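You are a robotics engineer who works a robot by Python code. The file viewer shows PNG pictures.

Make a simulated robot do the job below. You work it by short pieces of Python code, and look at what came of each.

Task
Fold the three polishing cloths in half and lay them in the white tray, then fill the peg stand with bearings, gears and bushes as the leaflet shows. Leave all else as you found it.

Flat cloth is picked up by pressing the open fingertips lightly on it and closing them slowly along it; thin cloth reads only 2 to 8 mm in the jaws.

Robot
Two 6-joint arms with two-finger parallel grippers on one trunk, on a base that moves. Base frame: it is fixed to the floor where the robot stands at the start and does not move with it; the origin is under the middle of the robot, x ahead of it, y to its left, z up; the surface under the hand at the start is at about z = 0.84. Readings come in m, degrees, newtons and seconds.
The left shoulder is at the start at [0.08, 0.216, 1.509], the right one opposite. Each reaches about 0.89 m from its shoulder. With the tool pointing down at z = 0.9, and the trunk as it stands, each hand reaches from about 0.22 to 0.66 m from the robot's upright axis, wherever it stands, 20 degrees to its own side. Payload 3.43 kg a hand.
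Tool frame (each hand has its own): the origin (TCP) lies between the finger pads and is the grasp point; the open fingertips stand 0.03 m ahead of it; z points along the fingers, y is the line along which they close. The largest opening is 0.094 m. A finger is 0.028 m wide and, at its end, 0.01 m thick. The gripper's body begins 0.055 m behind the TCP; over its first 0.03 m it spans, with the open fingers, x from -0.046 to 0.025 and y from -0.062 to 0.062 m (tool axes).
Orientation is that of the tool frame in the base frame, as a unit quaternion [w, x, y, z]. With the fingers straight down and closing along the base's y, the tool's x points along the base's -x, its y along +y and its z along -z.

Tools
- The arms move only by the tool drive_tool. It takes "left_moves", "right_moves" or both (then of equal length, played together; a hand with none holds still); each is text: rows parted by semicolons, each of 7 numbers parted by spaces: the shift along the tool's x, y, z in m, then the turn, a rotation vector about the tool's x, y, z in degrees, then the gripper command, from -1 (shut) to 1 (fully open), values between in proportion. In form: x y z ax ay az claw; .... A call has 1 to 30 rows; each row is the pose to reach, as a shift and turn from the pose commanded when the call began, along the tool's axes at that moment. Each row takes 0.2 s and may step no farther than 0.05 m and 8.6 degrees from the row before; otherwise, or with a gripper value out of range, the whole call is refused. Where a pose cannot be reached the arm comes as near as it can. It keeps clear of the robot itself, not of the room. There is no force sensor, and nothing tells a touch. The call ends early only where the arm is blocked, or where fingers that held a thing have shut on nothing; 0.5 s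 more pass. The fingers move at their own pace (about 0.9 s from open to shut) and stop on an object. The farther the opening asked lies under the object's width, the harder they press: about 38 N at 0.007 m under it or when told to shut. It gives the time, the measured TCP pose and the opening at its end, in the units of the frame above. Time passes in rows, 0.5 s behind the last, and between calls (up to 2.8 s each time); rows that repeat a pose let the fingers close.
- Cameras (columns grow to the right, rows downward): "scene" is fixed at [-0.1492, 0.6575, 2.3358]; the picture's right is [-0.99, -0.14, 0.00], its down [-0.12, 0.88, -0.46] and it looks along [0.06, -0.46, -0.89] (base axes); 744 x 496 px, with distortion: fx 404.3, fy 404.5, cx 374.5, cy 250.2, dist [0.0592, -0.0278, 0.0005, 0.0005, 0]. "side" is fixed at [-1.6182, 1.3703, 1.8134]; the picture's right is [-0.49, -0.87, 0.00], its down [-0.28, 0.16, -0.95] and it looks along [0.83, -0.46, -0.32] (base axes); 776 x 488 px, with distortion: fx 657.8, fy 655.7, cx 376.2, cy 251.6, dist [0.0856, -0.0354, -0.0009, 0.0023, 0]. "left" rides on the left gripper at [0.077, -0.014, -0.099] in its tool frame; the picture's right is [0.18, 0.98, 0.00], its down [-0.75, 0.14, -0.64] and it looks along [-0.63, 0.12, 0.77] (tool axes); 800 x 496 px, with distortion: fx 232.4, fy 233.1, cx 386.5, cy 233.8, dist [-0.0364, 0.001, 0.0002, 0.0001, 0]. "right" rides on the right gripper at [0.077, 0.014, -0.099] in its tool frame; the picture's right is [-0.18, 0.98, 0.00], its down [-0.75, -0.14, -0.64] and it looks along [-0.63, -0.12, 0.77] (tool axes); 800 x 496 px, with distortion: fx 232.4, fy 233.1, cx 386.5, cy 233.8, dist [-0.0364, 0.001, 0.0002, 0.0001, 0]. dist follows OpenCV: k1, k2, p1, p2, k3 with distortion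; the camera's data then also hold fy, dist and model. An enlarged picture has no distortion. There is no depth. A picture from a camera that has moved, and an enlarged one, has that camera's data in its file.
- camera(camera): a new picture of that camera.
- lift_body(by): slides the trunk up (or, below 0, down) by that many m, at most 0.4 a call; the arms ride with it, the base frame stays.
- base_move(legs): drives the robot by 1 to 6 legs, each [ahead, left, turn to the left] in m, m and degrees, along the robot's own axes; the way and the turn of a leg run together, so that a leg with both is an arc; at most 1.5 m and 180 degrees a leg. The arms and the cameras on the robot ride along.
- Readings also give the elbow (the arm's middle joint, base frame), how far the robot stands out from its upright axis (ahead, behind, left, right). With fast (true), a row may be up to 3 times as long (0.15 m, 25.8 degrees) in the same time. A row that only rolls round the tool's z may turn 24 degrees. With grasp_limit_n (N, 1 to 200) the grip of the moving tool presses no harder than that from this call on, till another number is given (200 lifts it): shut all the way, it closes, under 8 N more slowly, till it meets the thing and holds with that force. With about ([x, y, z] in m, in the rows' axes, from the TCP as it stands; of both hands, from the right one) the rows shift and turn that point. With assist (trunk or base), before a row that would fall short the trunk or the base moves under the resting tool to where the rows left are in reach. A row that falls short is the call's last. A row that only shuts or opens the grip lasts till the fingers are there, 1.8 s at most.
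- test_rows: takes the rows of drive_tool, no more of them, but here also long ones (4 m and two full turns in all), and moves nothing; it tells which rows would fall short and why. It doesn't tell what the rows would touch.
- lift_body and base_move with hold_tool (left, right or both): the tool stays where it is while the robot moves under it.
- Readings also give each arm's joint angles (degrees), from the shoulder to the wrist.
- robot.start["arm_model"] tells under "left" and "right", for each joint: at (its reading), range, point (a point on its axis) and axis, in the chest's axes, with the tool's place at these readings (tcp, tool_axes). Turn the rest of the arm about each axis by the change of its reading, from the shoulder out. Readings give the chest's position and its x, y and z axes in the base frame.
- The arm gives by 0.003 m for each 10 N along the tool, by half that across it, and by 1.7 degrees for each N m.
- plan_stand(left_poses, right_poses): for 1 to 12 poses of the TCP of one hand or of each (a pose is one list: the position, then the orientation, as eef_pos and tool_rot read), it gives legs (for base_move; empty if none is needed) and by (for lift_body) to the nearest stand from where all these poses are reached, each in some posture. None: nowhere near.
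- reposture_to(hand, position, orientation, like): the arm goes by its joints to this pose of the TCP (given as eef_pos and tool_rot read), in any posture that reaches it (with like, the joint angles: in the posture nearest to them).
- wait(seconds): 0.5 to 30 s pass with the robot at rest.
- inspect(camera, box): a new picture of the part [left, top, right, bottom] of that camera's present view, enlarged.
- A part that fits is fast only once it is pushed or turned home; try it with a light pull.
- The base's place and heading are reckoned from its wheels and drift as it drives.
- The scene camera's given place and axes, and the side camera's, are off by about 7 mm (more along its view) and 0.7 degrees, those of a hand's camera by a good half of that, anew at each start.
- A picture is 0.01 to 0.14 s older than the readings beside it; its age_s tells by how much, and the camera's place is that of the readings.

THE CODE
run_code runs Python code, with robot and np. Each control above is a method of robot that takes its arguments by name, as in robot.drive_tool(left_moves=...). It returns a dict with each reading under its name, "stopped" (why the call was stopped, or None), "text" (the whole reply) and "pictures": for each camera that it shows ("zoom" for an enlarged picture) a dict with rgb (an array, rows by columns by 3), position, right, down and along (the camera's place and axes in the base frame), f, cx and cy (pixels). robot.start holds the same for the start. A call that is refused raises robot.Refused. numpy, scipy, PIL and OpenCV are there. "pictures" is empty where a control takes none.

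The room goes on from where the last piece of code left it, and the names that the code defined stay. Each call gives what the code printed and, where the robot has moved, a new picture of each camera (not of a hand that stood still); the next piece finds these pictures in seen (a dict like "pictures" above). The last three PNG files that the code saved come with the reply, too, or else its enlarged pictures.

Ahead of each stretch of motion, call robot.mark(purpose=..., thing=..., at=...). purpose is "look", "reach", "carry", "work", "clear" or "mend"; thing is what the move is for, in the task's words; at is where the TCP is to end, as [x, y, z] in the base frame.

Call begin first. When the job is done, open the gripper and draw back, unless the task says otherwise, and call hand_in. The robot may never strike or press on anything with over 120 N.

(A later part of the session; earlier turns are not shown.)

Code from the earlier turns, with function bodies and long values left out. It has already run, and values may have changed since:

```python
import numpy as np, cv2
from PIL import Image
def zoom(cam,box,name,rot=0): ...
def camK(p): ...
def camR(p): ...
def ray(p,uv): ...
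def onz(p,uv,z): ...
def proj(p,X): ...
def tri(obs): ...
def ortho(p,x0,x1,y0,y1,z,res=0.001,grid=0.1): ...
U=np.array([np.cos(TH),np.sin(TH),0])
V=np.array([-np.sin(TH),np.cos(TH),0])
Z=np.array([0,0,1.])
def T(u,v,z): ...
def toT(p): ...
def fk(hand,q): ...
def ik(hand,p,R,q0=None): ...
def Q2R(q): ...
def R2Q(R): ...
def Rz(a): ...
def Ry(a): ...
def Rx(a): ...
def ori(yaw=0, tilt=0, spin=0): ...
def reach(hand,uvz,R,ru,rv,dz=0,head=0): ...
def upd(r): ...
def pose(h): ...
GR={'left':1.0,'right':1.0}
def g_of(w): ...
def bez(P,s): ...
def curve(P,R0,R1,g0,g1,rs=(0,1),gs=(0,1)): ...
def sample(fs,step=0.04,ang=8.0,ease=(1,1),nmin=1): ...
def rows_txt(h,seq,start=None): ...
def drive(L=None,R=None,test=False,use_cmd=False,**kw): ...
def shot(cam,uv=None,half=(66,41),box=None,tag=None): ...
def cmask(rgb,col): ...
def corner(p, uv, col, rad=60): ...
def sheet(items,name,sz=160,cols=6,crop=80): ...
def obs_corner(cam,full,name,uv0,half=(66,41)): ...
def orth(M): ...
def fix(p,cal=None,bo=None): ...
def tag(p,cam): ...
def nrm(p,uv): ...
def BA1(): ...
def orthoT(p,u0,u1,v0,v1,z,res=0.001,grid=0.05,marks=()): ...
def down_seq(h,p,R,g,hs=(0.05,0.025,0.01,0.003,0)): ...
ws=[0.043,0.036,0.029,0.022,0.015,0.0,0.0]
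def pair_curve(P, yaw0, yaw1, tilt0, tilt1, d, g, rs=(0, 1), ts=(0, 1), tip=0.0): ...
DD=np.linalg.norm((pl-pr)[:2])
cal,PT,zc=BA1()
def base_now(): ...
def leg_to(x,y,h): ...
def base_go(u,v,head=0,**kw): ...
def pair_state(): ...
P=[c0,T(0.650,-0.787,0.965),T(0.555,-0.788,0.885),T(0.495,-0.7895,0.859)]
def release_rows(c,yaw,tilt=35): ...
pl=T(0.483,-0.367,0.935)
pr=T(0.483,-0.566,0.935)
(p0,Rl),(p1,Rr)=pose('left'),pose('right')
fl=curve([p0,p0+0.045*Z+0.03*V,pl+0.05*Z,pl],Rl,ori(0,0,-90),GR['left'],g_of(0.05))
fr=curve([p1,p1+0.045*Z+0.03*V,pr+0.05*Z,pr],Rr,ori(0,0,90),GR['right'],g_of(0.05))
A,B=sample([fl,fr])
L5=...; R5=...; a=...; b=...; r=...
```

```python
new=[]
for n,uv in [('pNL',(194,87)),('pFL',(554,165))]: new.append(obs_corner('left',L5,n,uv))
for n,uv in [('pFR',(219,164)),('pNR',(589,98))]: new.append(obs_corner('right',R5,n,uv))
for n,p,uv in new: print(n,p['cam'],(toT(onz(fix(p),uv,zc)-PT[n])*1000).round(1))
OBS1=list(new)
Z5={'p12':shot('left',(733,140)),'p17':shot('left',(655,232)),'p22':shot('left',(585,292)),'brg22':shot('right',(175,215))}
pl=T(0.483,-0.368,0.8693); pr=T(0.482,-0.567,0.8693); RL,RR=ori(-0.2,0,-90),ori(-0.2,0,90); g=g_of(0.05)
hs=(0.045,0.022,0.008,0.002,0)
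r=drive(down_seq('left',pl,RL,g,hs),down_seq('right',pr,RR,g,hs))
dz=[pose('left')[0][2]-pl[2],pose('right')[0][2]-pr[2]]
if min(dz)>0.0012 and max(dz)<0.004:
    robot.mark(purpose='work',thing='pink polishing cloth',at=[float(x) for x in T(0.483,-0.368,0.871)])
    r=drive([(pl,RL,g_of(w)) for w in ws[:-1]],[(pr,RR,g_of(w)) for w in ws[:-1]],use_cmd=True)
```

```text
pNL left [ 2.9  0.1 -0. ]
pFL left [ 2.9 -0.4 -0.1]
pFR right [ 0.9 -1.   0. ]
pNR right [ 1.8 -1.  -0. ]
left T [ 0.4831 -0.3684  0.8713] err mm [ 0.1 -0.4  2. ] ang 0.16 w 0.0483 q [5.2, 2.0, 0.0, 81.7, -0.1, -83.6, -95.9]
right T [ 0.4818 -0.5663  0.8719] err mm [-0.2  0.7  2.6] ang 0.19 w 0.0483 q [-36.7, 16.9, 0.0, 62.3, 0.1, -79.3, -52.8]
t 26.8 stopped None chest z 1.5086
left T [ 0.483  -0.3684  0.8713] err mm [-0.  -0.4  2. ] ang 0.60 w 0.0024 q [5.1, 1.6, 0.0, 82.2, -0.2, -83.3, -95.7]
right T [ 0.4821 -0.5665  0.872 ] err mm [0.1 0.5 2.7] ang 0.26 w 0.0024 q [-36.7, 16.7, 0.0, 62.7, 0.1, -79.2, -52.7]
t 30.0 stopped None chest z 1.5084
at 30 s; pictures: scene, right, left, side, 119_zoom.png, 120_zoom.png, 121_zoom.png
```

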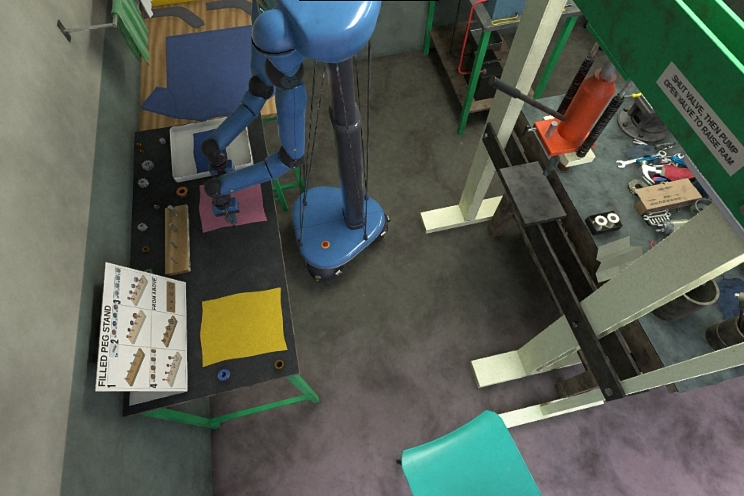

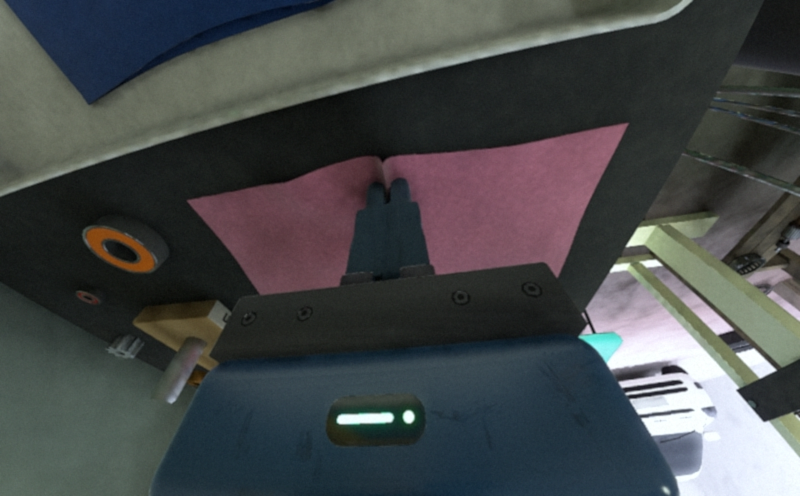

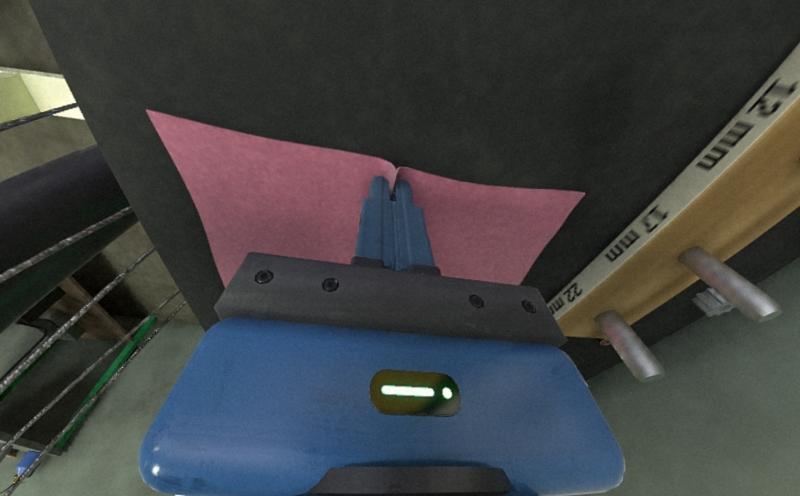

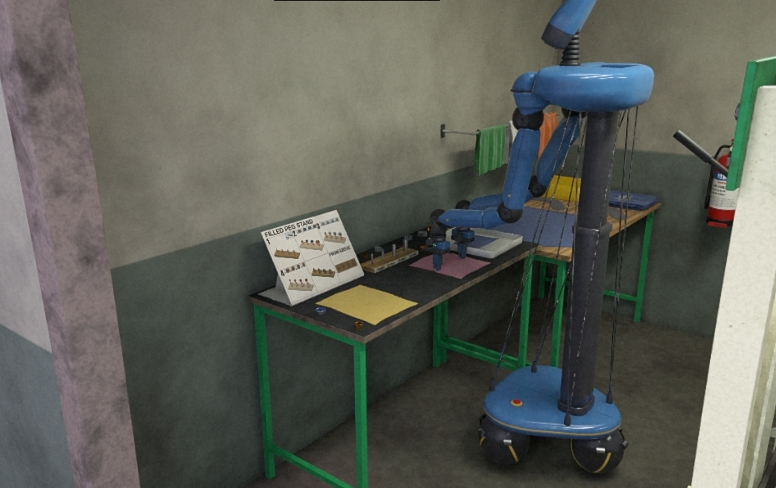

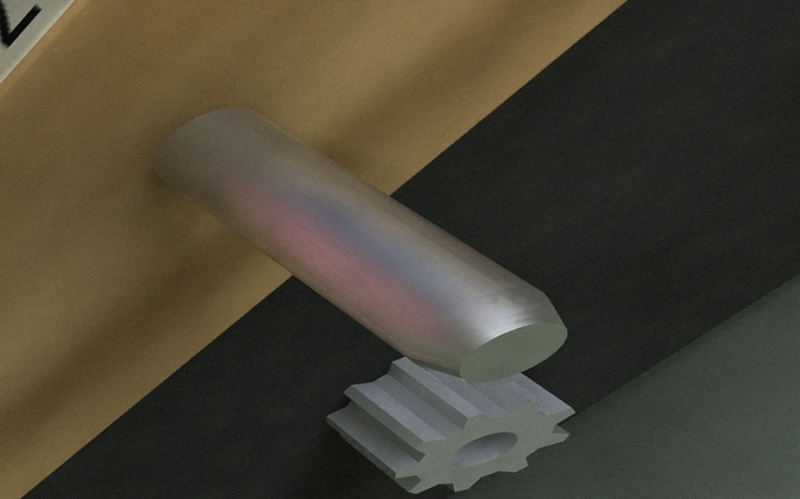

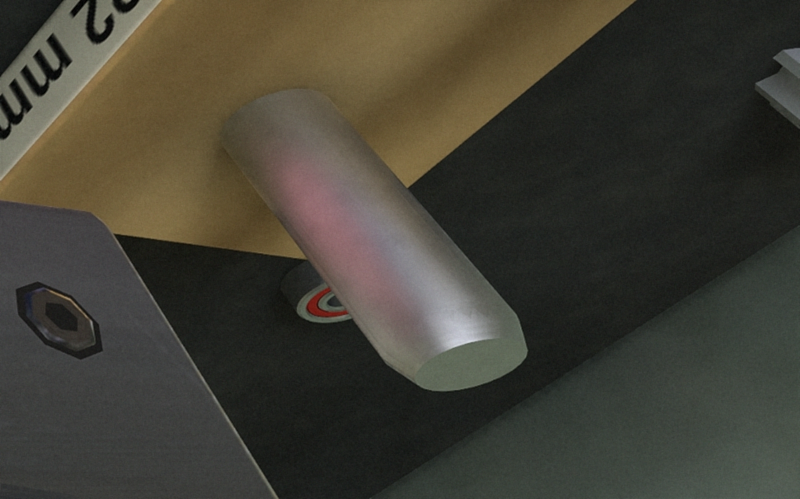

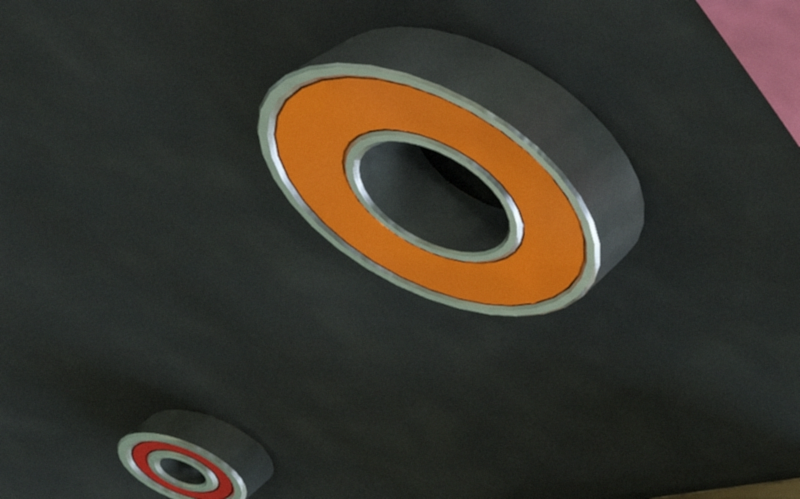

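```python
DD=np.linalg.norm((pl-pr)[:2]); c0=(pl+pr)/2-0.03*Z
P=[c0,c0+0.20*Z,T(0.51,-0.467,1.06),T(0.55,-0.47,1.07),T(0.63,-0.70,1.05),T(0.641,-0.791,1.035)]
fs=pair_curve(P,-0.2,1.4,0,13,DD,-1,ts=(0.08,0.4),tip=0.03)
A,B=sample(fs,step=0.033); print(len(A))
print(np.array([toT(b[0]+0.03*b[1][:,2]) for b in B]).round(3))
r=drive(A,B,test=True,use_cmd=True)
```

```text
18
[[ 0.482 -0.567  0.857]
 [ 0.483 -0.567  0.889]
 [ 0.485 -0.567  0.922]
 [ 0.488 -0.568  0.954]
 [ 0.494 -0.569  0.986]
 [ 0.505 -0.575  1.017]
 [ 0.523 -0.59   1.04 ]
 [ 0.541 -0.614  1.051]
 [ 0.558 -0.642  1.055]
 [ 0.573 -0.67   1.055]
 [ 0.586 -0.7    1.054]
 [ 0.598 -0.73   1.053]
 [ 0.609 -0.76   1.05 ]
 [ 0.619 -0.791  1.047]
 [ 0.629 -0.822  1.044]
 [ 0.636 -0.853  1.04 ]
 [ 0.642 -0.878  1.037]
 [ 0.643 -0.89   1.035]]
every row is in reach
at 30 s; pictures: scene, side
```

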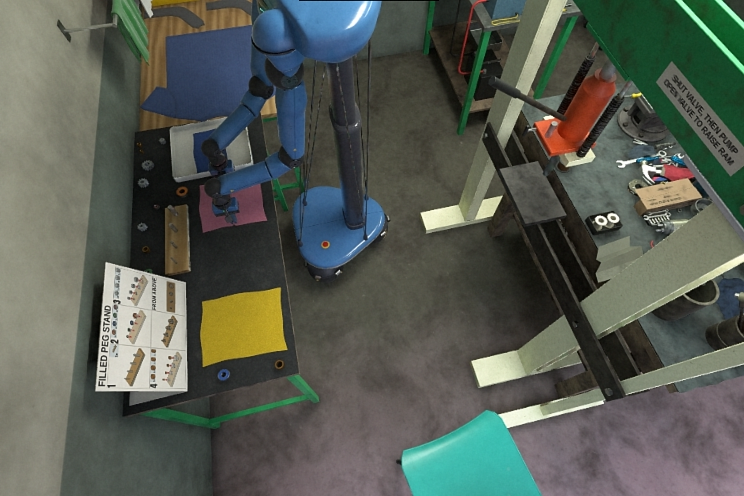

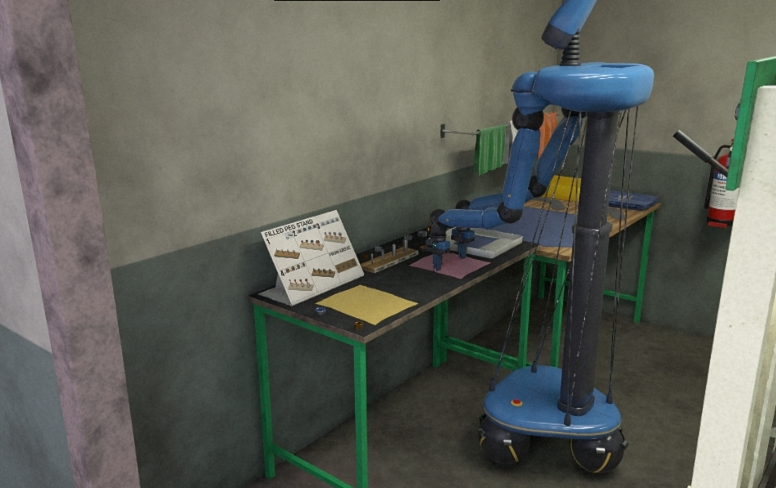

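```python
robot.mark(purpose='carry',thing='pink polishing cloth',at=[float(x) for x in T(0.478,-0.691,0.89)])
r=drive(A,B,use_cmd=True)
a=shot('side',box=[400,180,550,274]); Image.fromarray(a['rgb']).save('a.png')
L6,R6=tag(robot.camera(camera='left')['pictures']['left'],'left'),tag(robot.camera(camera='right')['pictures']['right'],'right')
a=orthoT(fix(L6),0.32,0.76,-0.80,-0.60,0.85,0.0008)
b=orthoT(fix(R6),0.32,0.76,-0.98,-0.80,0.85,0.0008)
Image.fromarray(np.hstack([a,b])).save('b.png')
```

```text
left T [ 0.6303 -0.6927  1.0637] err mm [-1.5 -1.  -0.5] ang 0.33 w 0.0024 q [-32.7, 32.4, 0.0, 71.6, -7.2, -93.0, -57.6]
right T [ 0.6374 -0.891   1.0634] err mm [ 0.8 -0.4 -0.8] ang 0.57 w 0.0024 q [7.3, 19.9, 0.0, 91.8, 1.5, -99.0, -97.4]
t 34.1 stopped None chest z 1.5084
at 35 s; pictures: scene, right, left, side, a.png, b.png
```

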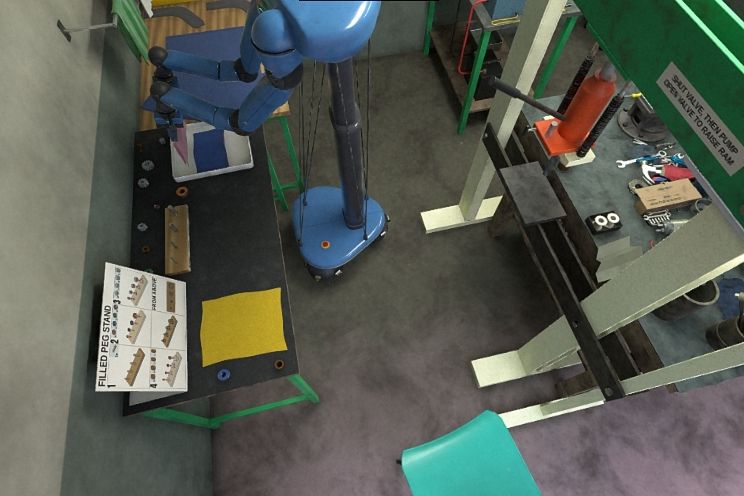

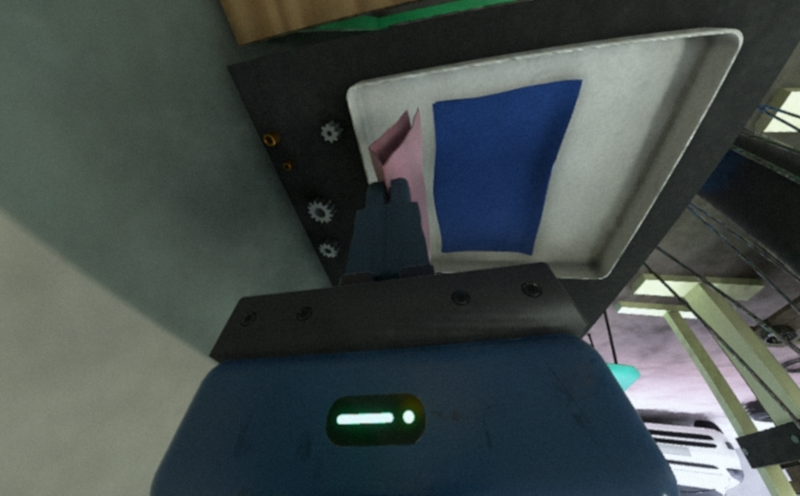

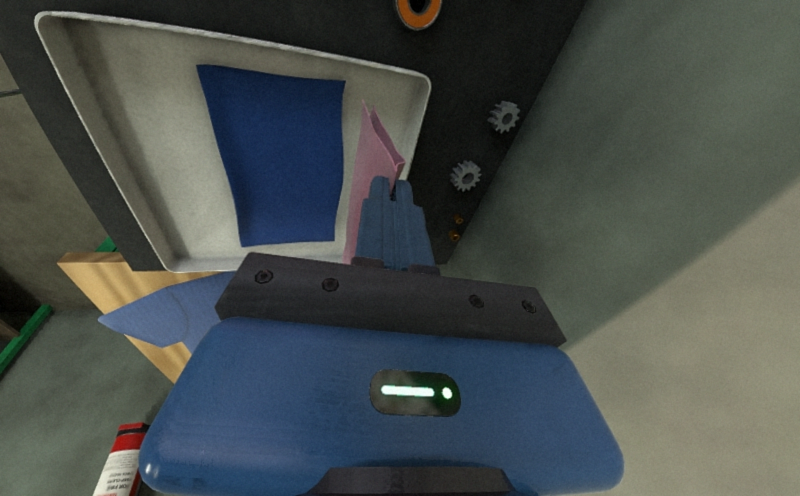

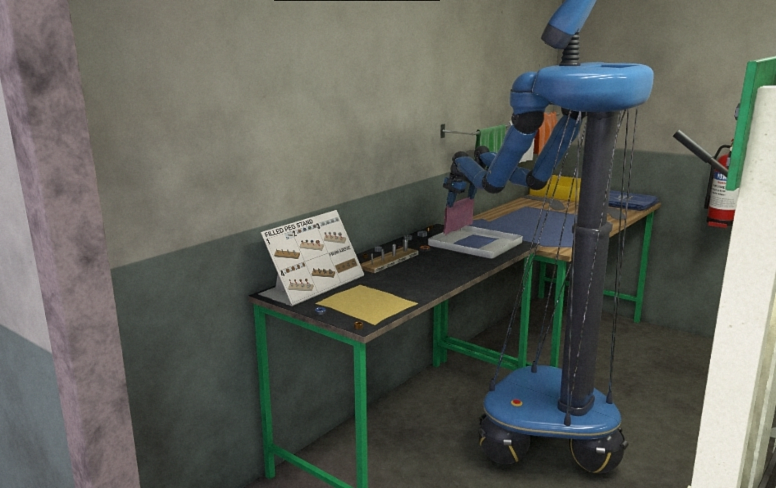

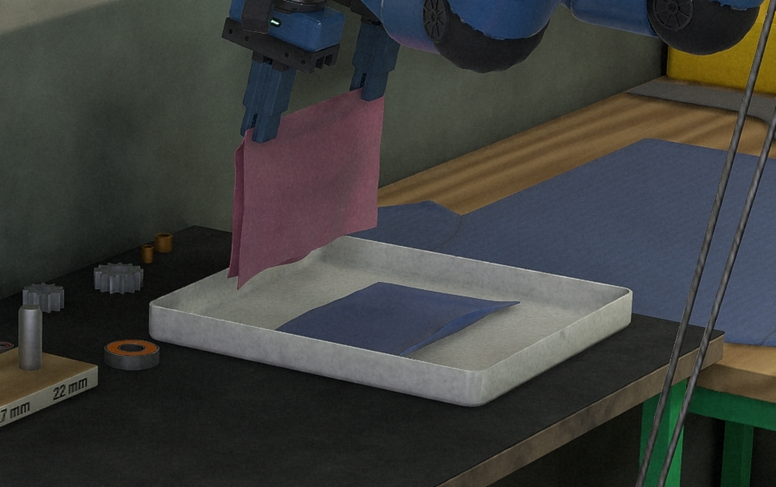

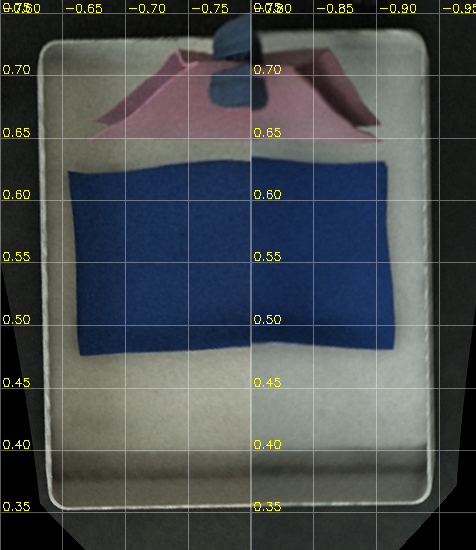

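```python
c0,y0,d0=pair_state()
P=[c0,T(0.630,-0.787,0.968),T(0.545,-0.788,0.893),T(0.490,-0.7895,0.868)]
fs=pair_curve(P,y0,1.4,13,35,DD,-1,rs=(0,0.4),ts=(0.2,1),tip=0.03)
A,B=sample(fs,step=0.02); print(len(A))
r=drive(A,B)
a=shot('left',box=[340,105,530,223]); b=shot('right',box=[250,110,440,228])
Image.fromarray(np.vstack([a['rgb'],b['rgb']])).save('a.png')
a=shot('scene',box=[150,100,274,182]); Image.fromarray(a['rgb']).save('b.png')
```

```text
14
left T [ 0.4701 -0.6904  0.8938] err mm [-0.3  0.   1.2] ang 0.09 w 0.0024 q [-52.2, 3.8, 0.0, 77.0, -31.4, -62.0, -26.5]
right T [ 0.4746 -0.8892  0.8927] err mm [-0.6  0.2  0.1] ang 0.45 w 0.0024 q [14.8, -17.0, 0.0, 97.2, 12.9, -46.9, -112.0]
t 38.3 stopped None chest z 1.5084
at 38 s; pictures: scene, right, left, side, a.png, b.png
```

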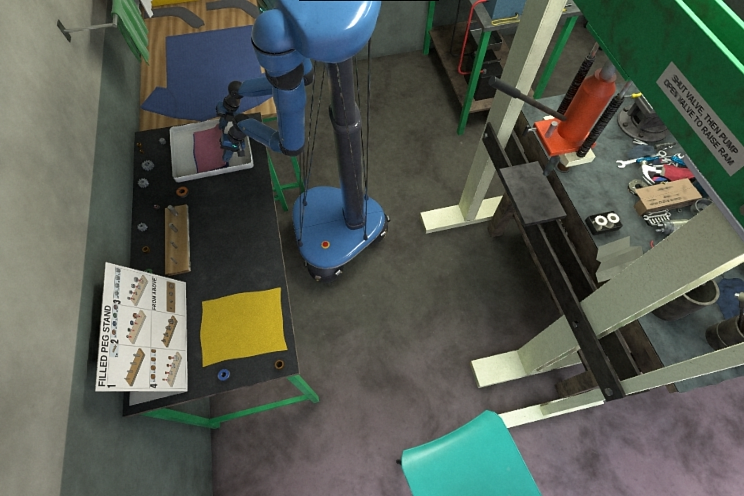

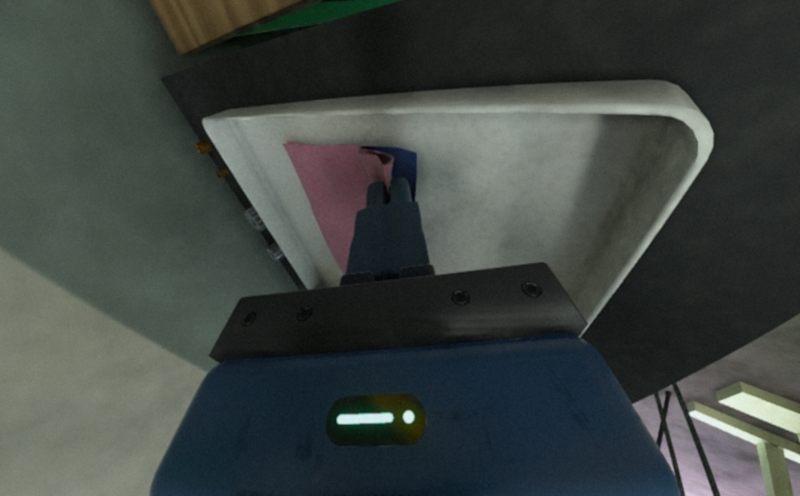

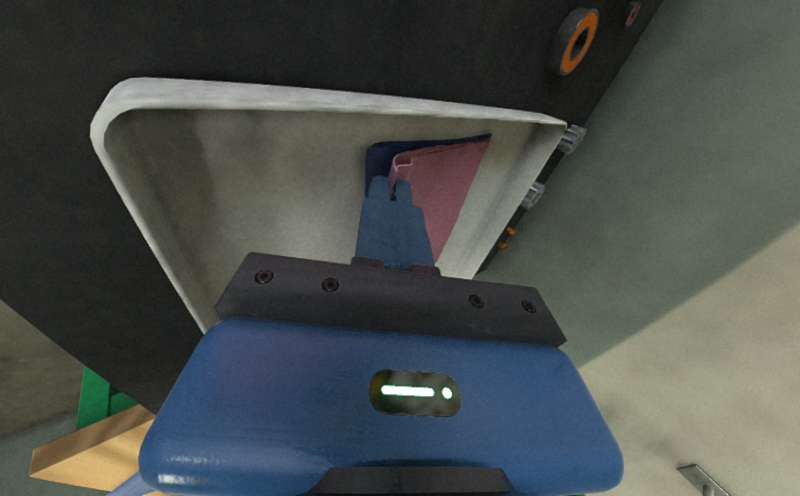

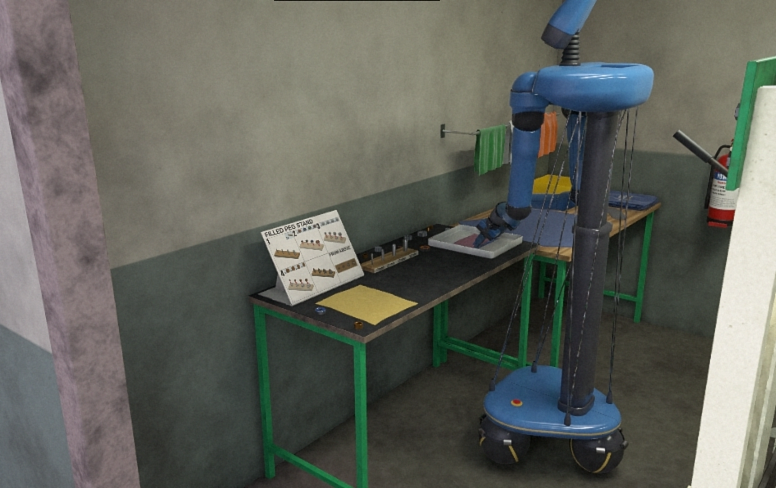

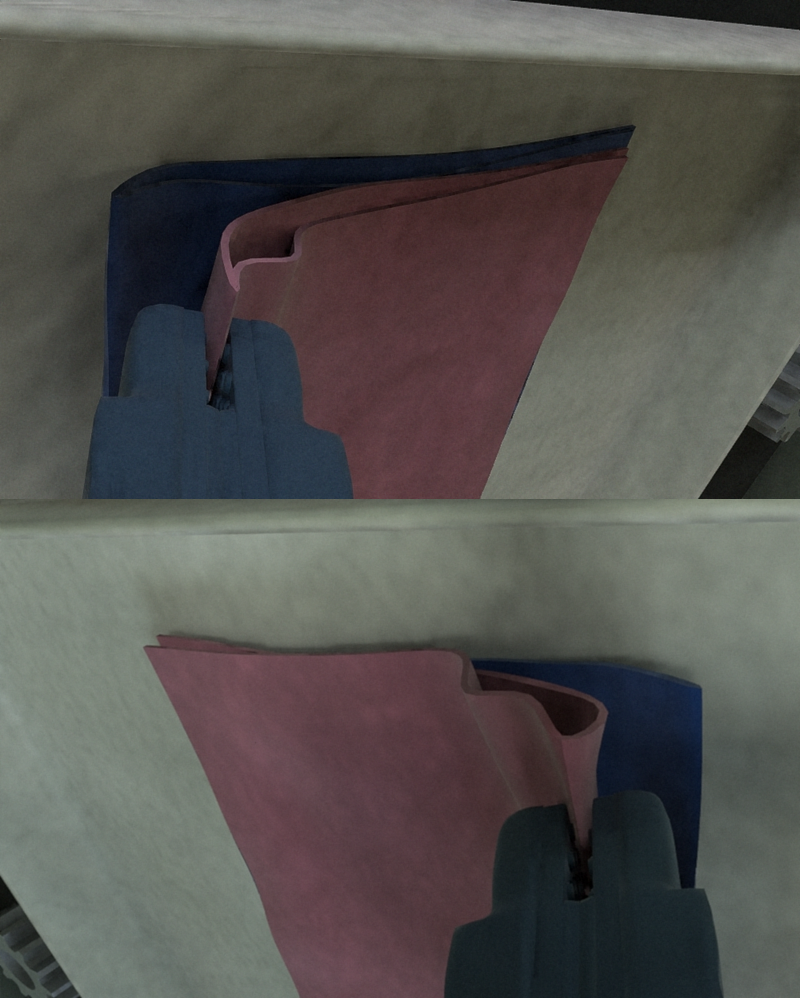

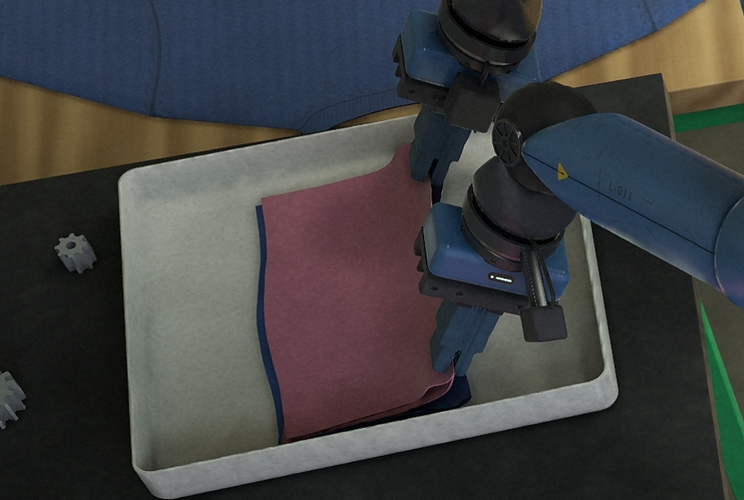

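```python
A,B=release_rows(P[-1],1.4)
robot.mark(purpose='clear',thing='pink polishing cloth',at=[float(x) for x in A[-1][0]])
r=drive(A,B,use_cmd=True)
a=shot('scene',box=[150,100,274,182]); Image.fromarray(a['rgb']).save('b.png')
a=shot('left',box=[330,70,570,219]); b=shot('right',box=[230,80,470,229])
Image.fromarray(np.vstack([a['rgb'],b['rgb']])).save('a.png')
```

```text
left T [ 0.4239 -0.6911  0.9456] err mm [-0.1  0.5  0.9] ang 0.32 w 0.0322 q [-54.8, -0.1, 0.0, 93.7, -22.2, -78.7, -32.8]
right T [ 0.4287 -0.8908  0.9446] err mm [-0.1 -0.3 -0.1] ang 0.52 w 0.0322 q [16.4, -22.1, 0.0, 113.2, 9.0, -65.7, -109.3]
t 40.5 stopped None chest z 1.5084
at 41 s; pictures: scene, right, left, side, b.png, a.png
```

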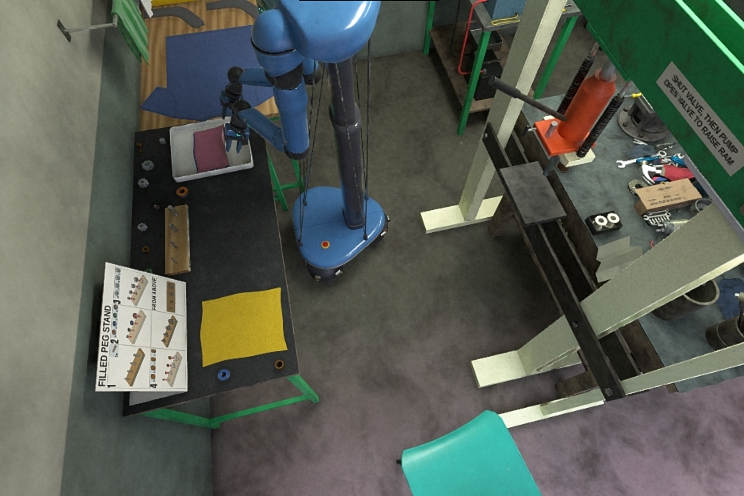

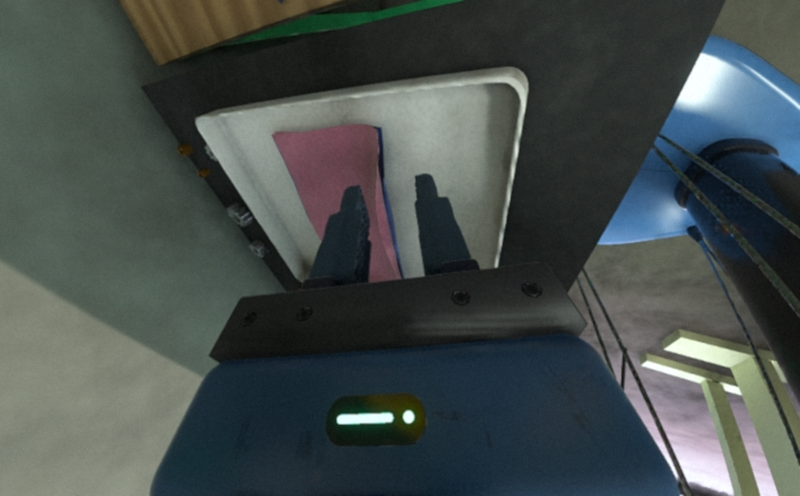

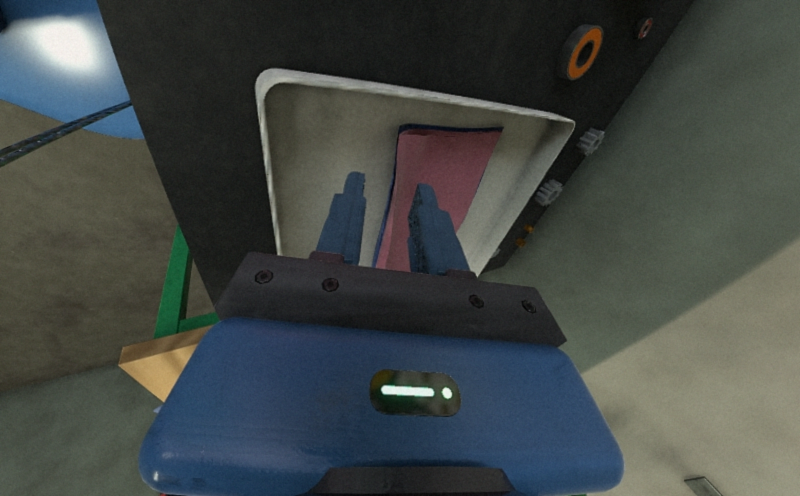

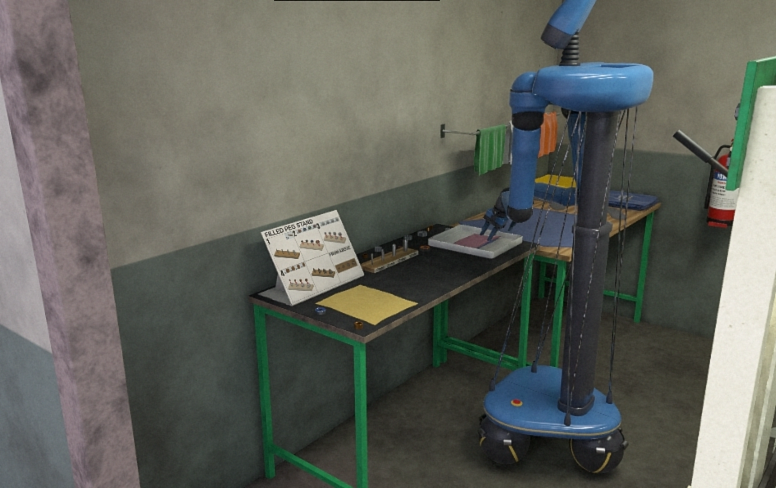

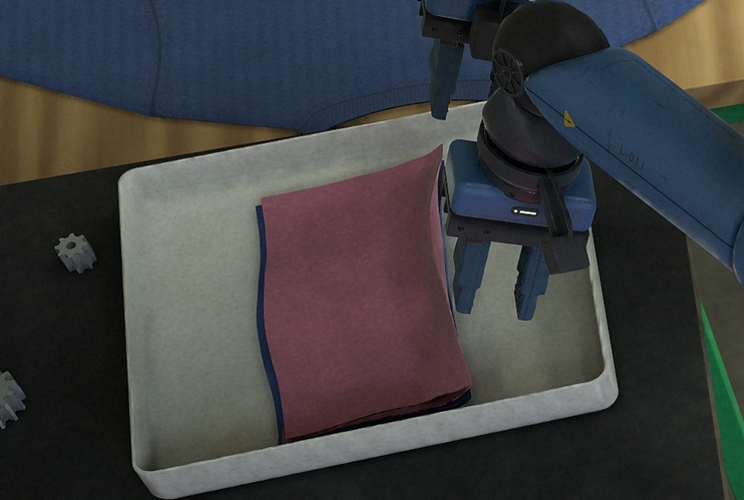

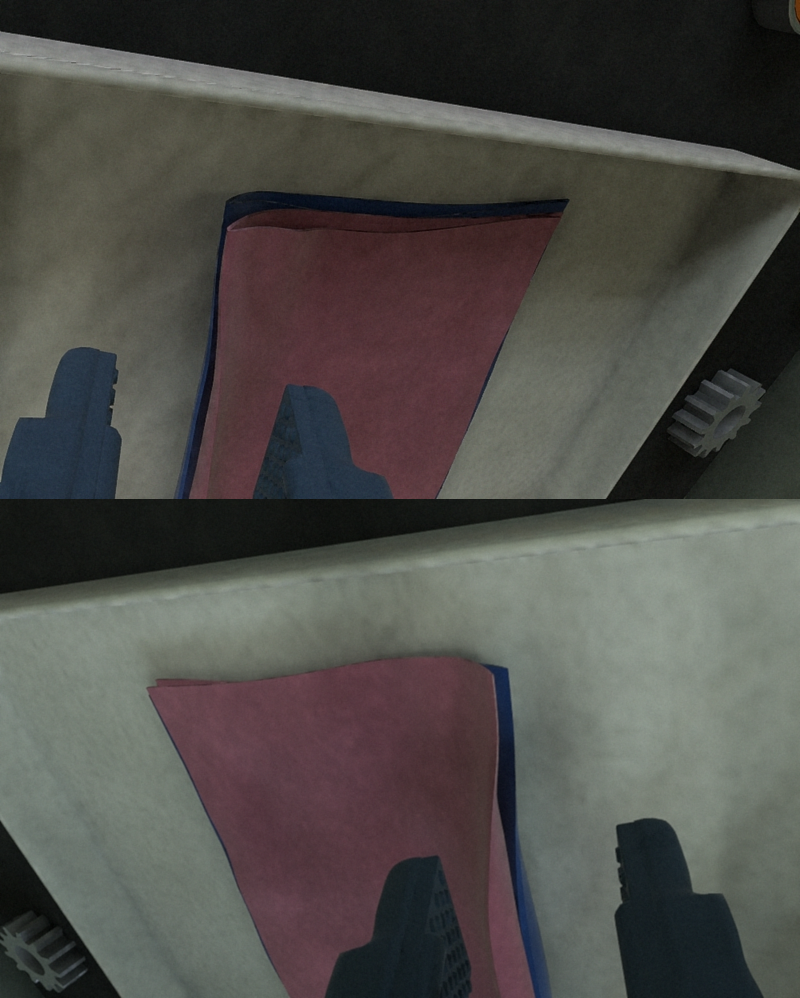

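```python
robot.mark(purpose='reach',thing='yellow polishing cloth',at=[float(x) for x in T(0.487,0.205,0.871)])
r=base_go(0.04,-0.06)
pl=T(0.4875,0.204,0.935); pr=T(0.482,0.005,0.935)
(p0,Rl),(p1,Rr)=pose('left'),pose('right')
fl=curve([p0,pl+0.035*Z,pl],Rl,ori(-1.5,0,-90),GR['left'],g_of(0.05))
fr=curve([p1,pr+0.035*Z,pr],Rr,ori(-1.5,0,90),GR['right'],g_of(0.05))
A,B=sample([fl,fr]); print(len(A))
r=drive(A,B,test=True)
if 'every row' in r['text']:
    r=drive(A,B)
    L7,R7=tag(robot.camera(camera='left')['pictures']['left'],'left'),tag(robot.camera(camera='right')['pictures']['right'],'right')
    a=orthoT(fix(L7),0.3,0.68,0.10,0.33,0.8406,0.0007)
    b=orthoT(fix(R7),0.3,0.68,-0.08,0.10,0.8406,0.0007)
    Image.fromarray(np.hstack([a,b])).save('a.png')
```

```text
leg [-0.0043  0.5607 -0.4706]
t: 44.4
left_eef_pos: [0.4336, 0.0276, 0.9455]
left_tool_rot: [0.128, 0.541, 0.808, 0.192]
left_width: 0.0322
left_joint angles: [-54.9, -0.1, 0.0, 93.7, -22.3, -78.7, -32.7]
left_elbow: [0.081, 0.169, 1.146]
right_eef_pos: [0.5096, -0.1573, 0.9446]
right_tool_rot: [-0.196, 0.81, -0.539, 0.125]
right_width: 0.0322
right_joint angles: [16.4, -22.1, 0.0, 113.3, 9.0, -65.7, -109.4]
right_elbow: [0.107, -0.221, 1.159]
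trunk travel left (down, up): [-0.84, 0.0]
robot x, y, heading: [0.0532, -0.0433, 21.9]
stands out: [0.42, 0.34, 0.31, 0.38]
chest position: [0.0564, -0.0432, 1.5084]
chest axes: [[0.9301, 0.3674, -0.0001], [-0.3674, 0.9301, 0.0017], [0.0007, -0.0015, 1.0]]
base T [ 0.0367 -0.0608  1.5084] 0.15457943760679882
11
every row is in reach
left T [0.4876 0.2058 0.935 ] err mm [0.1 1.8 0. ] ang 0.17 w 0.0483 q [7.3, 2.9, 0.0, 92.2, 0.0, -95.2, -98.9]
right T [0.4821 0.0061 0.9343] err mm [ 0.1  1.1 -0.7] ang 0.13 w 0.0483 q [-37.4, 17.1, 0.0, 73.5, -0.1, -90.7, -51.0]
t 47.0 stopped None chest z 1.5084
at 47 s; pictures: scene, right, left, side, a.png
```

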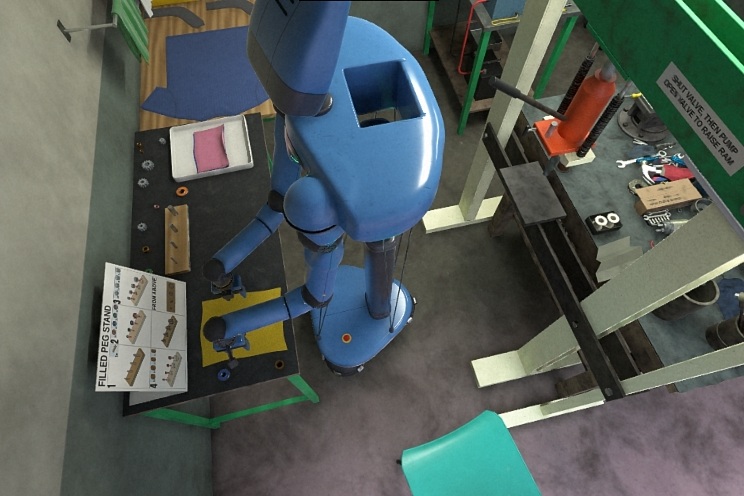

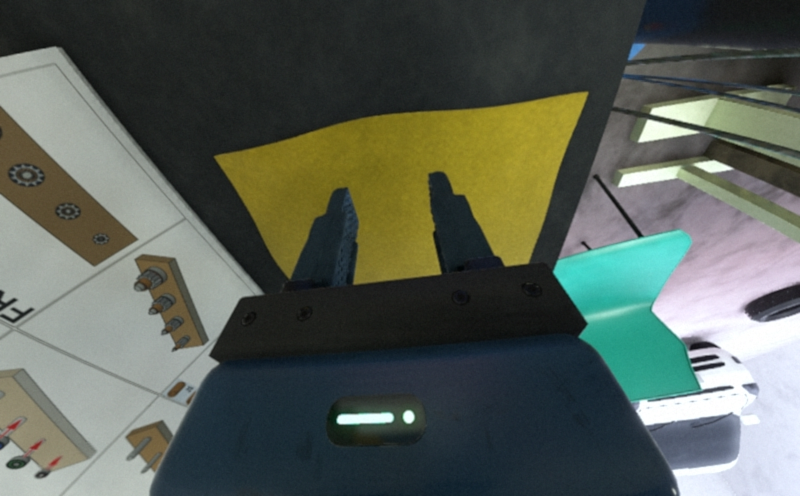

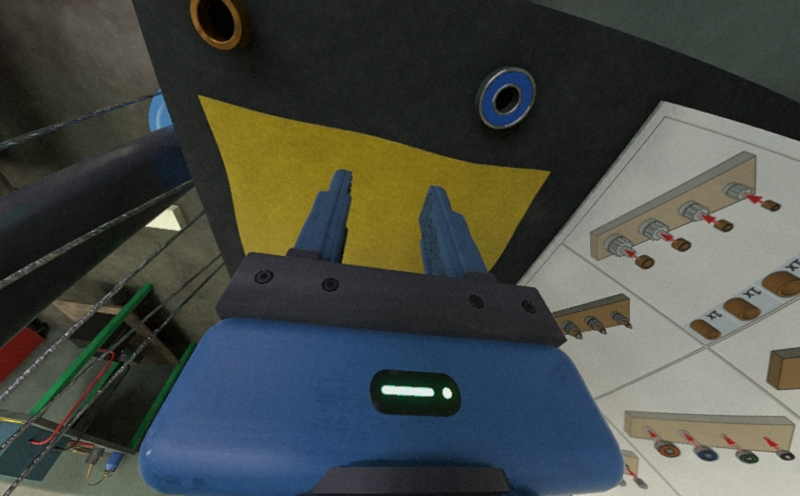

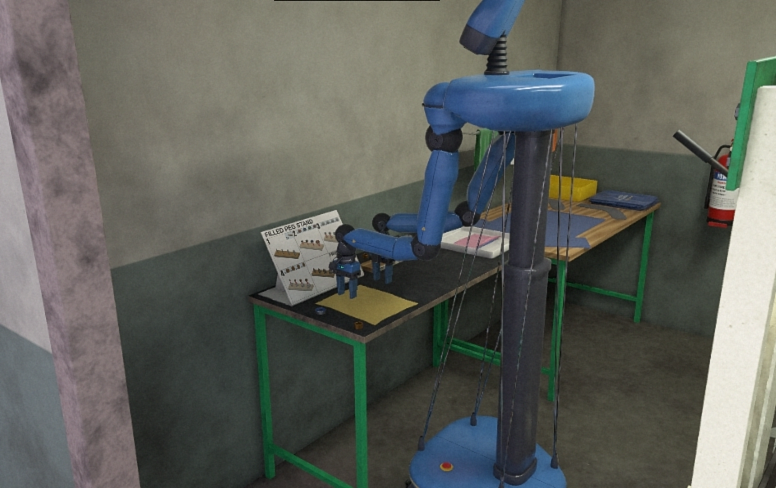

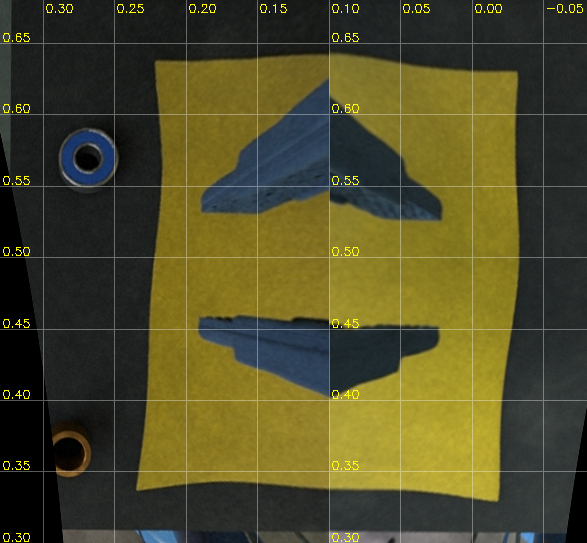

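```python
new=[]
for n,uv in [('yNL',(198,95)),('yFL',(550,171))]: new.append(obs_corner('left',L7,n,uv))
for n,uv in [('yFR',(214,156)),('yNR',(589,92))]: new.append(obs_corner('right',R7,n,uv))
for n,p,uv in new: print(n,p['cam'],(toT(onz(fix(p),uv,zc)-PT[n])*1000).round(1))
OBS1+=new
Z7={'brg17':shot('left',(506,97)),'bush22':shot('left',(220,30)),'S':shot('scene',box=[190,330,300,402]),'D':shot('side',box=[280,270,409,351]),'tray':shot('side',box=[410,200,540,281])}
lf=shot('left',box=[560,120,800,290]); lf2=shot('right',box=[0,90,240,380])
Image.fromarray(np.vstack([Z7['brg17']['rgb'],Z7['bush22']['rgb']])).save('a.png')
Image.fromarray(np.vstack([lf['rgb'][::-1,::-1],np.rot90(lf2['rgb'],0)])).save('b.png')
Image.fromarray(Z7['tray']['rgb']).save('c.png')
pl=T(0.488,0.199,0.8692); pr=T(0.4805,0.0,0.8694); RL,RR=ori(-2.2,0,-90),ori(-2.2,0,90); g=g_of(0.05)
r=drive(down_seq('left',pl,RL,g,hs),down_seq('right',pr,RR,g,hs))
dz=[pose('left')[0][2]-pl[2],pose('right')[0][2]-pr[2]]
if min(dz)>0.0012 and max(dz)<0.004:
    robot.mark(purpose='work',thing='yellow polishing cloth',at=[float(x) for x in T(0.488,0.199,0.871)])
    r=drive([(pl,RL,g_of(w)) for w in ws[:-1]],[(pr,RR,g_of(w)) for w in ws[:-1]],use_cmd=True)
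```

```text
yNL left [ 2.3 -2.9 -0. ]
yFL left [ 1.9 -3.5  0.1]
yFR right [ 0.7 -4.3  0. ]
yNR right [-0.1 -3.8  0. ]
left T [0.488  0.1988 0.8714] err mm [ 0.  -0.2  2.2] ang 0.36 w 0.0483 q [6.1, 4.2, 0.0, 79.1, -0.1, -83.2, -98.2]
right T [4.810e-01 6.000e-04 8.719e-01] err mm [0.5 0.6 2.5] ang 0.24 w 0.0483 q [-36.9, 19.1, 0.0, 59.0, -0.2, -78.3, -50.9]
t 48.2 stopped None chest z 1.5086
left T [0.4883 0.1984 0.8714] err mm [ 0.3 -0.6  2.2] ang 0.48 w 0.0024 q [6.1, 4.0, 0.0, 79.4, -0.1, -83.0, -98.3]
right T [0.4809 0.0011 0.872 ] err mm [0.4 1.1 2.6] ang 0.12 w 0.0024 q [-36.9, 18.8, 0.0, 59.5, 0.0, -78.1, -50.7]
t 52.6 stopped None chest z 1.5084
at 53 s; pictures: scene, right, left, side, a.png, b.png, c.png
```

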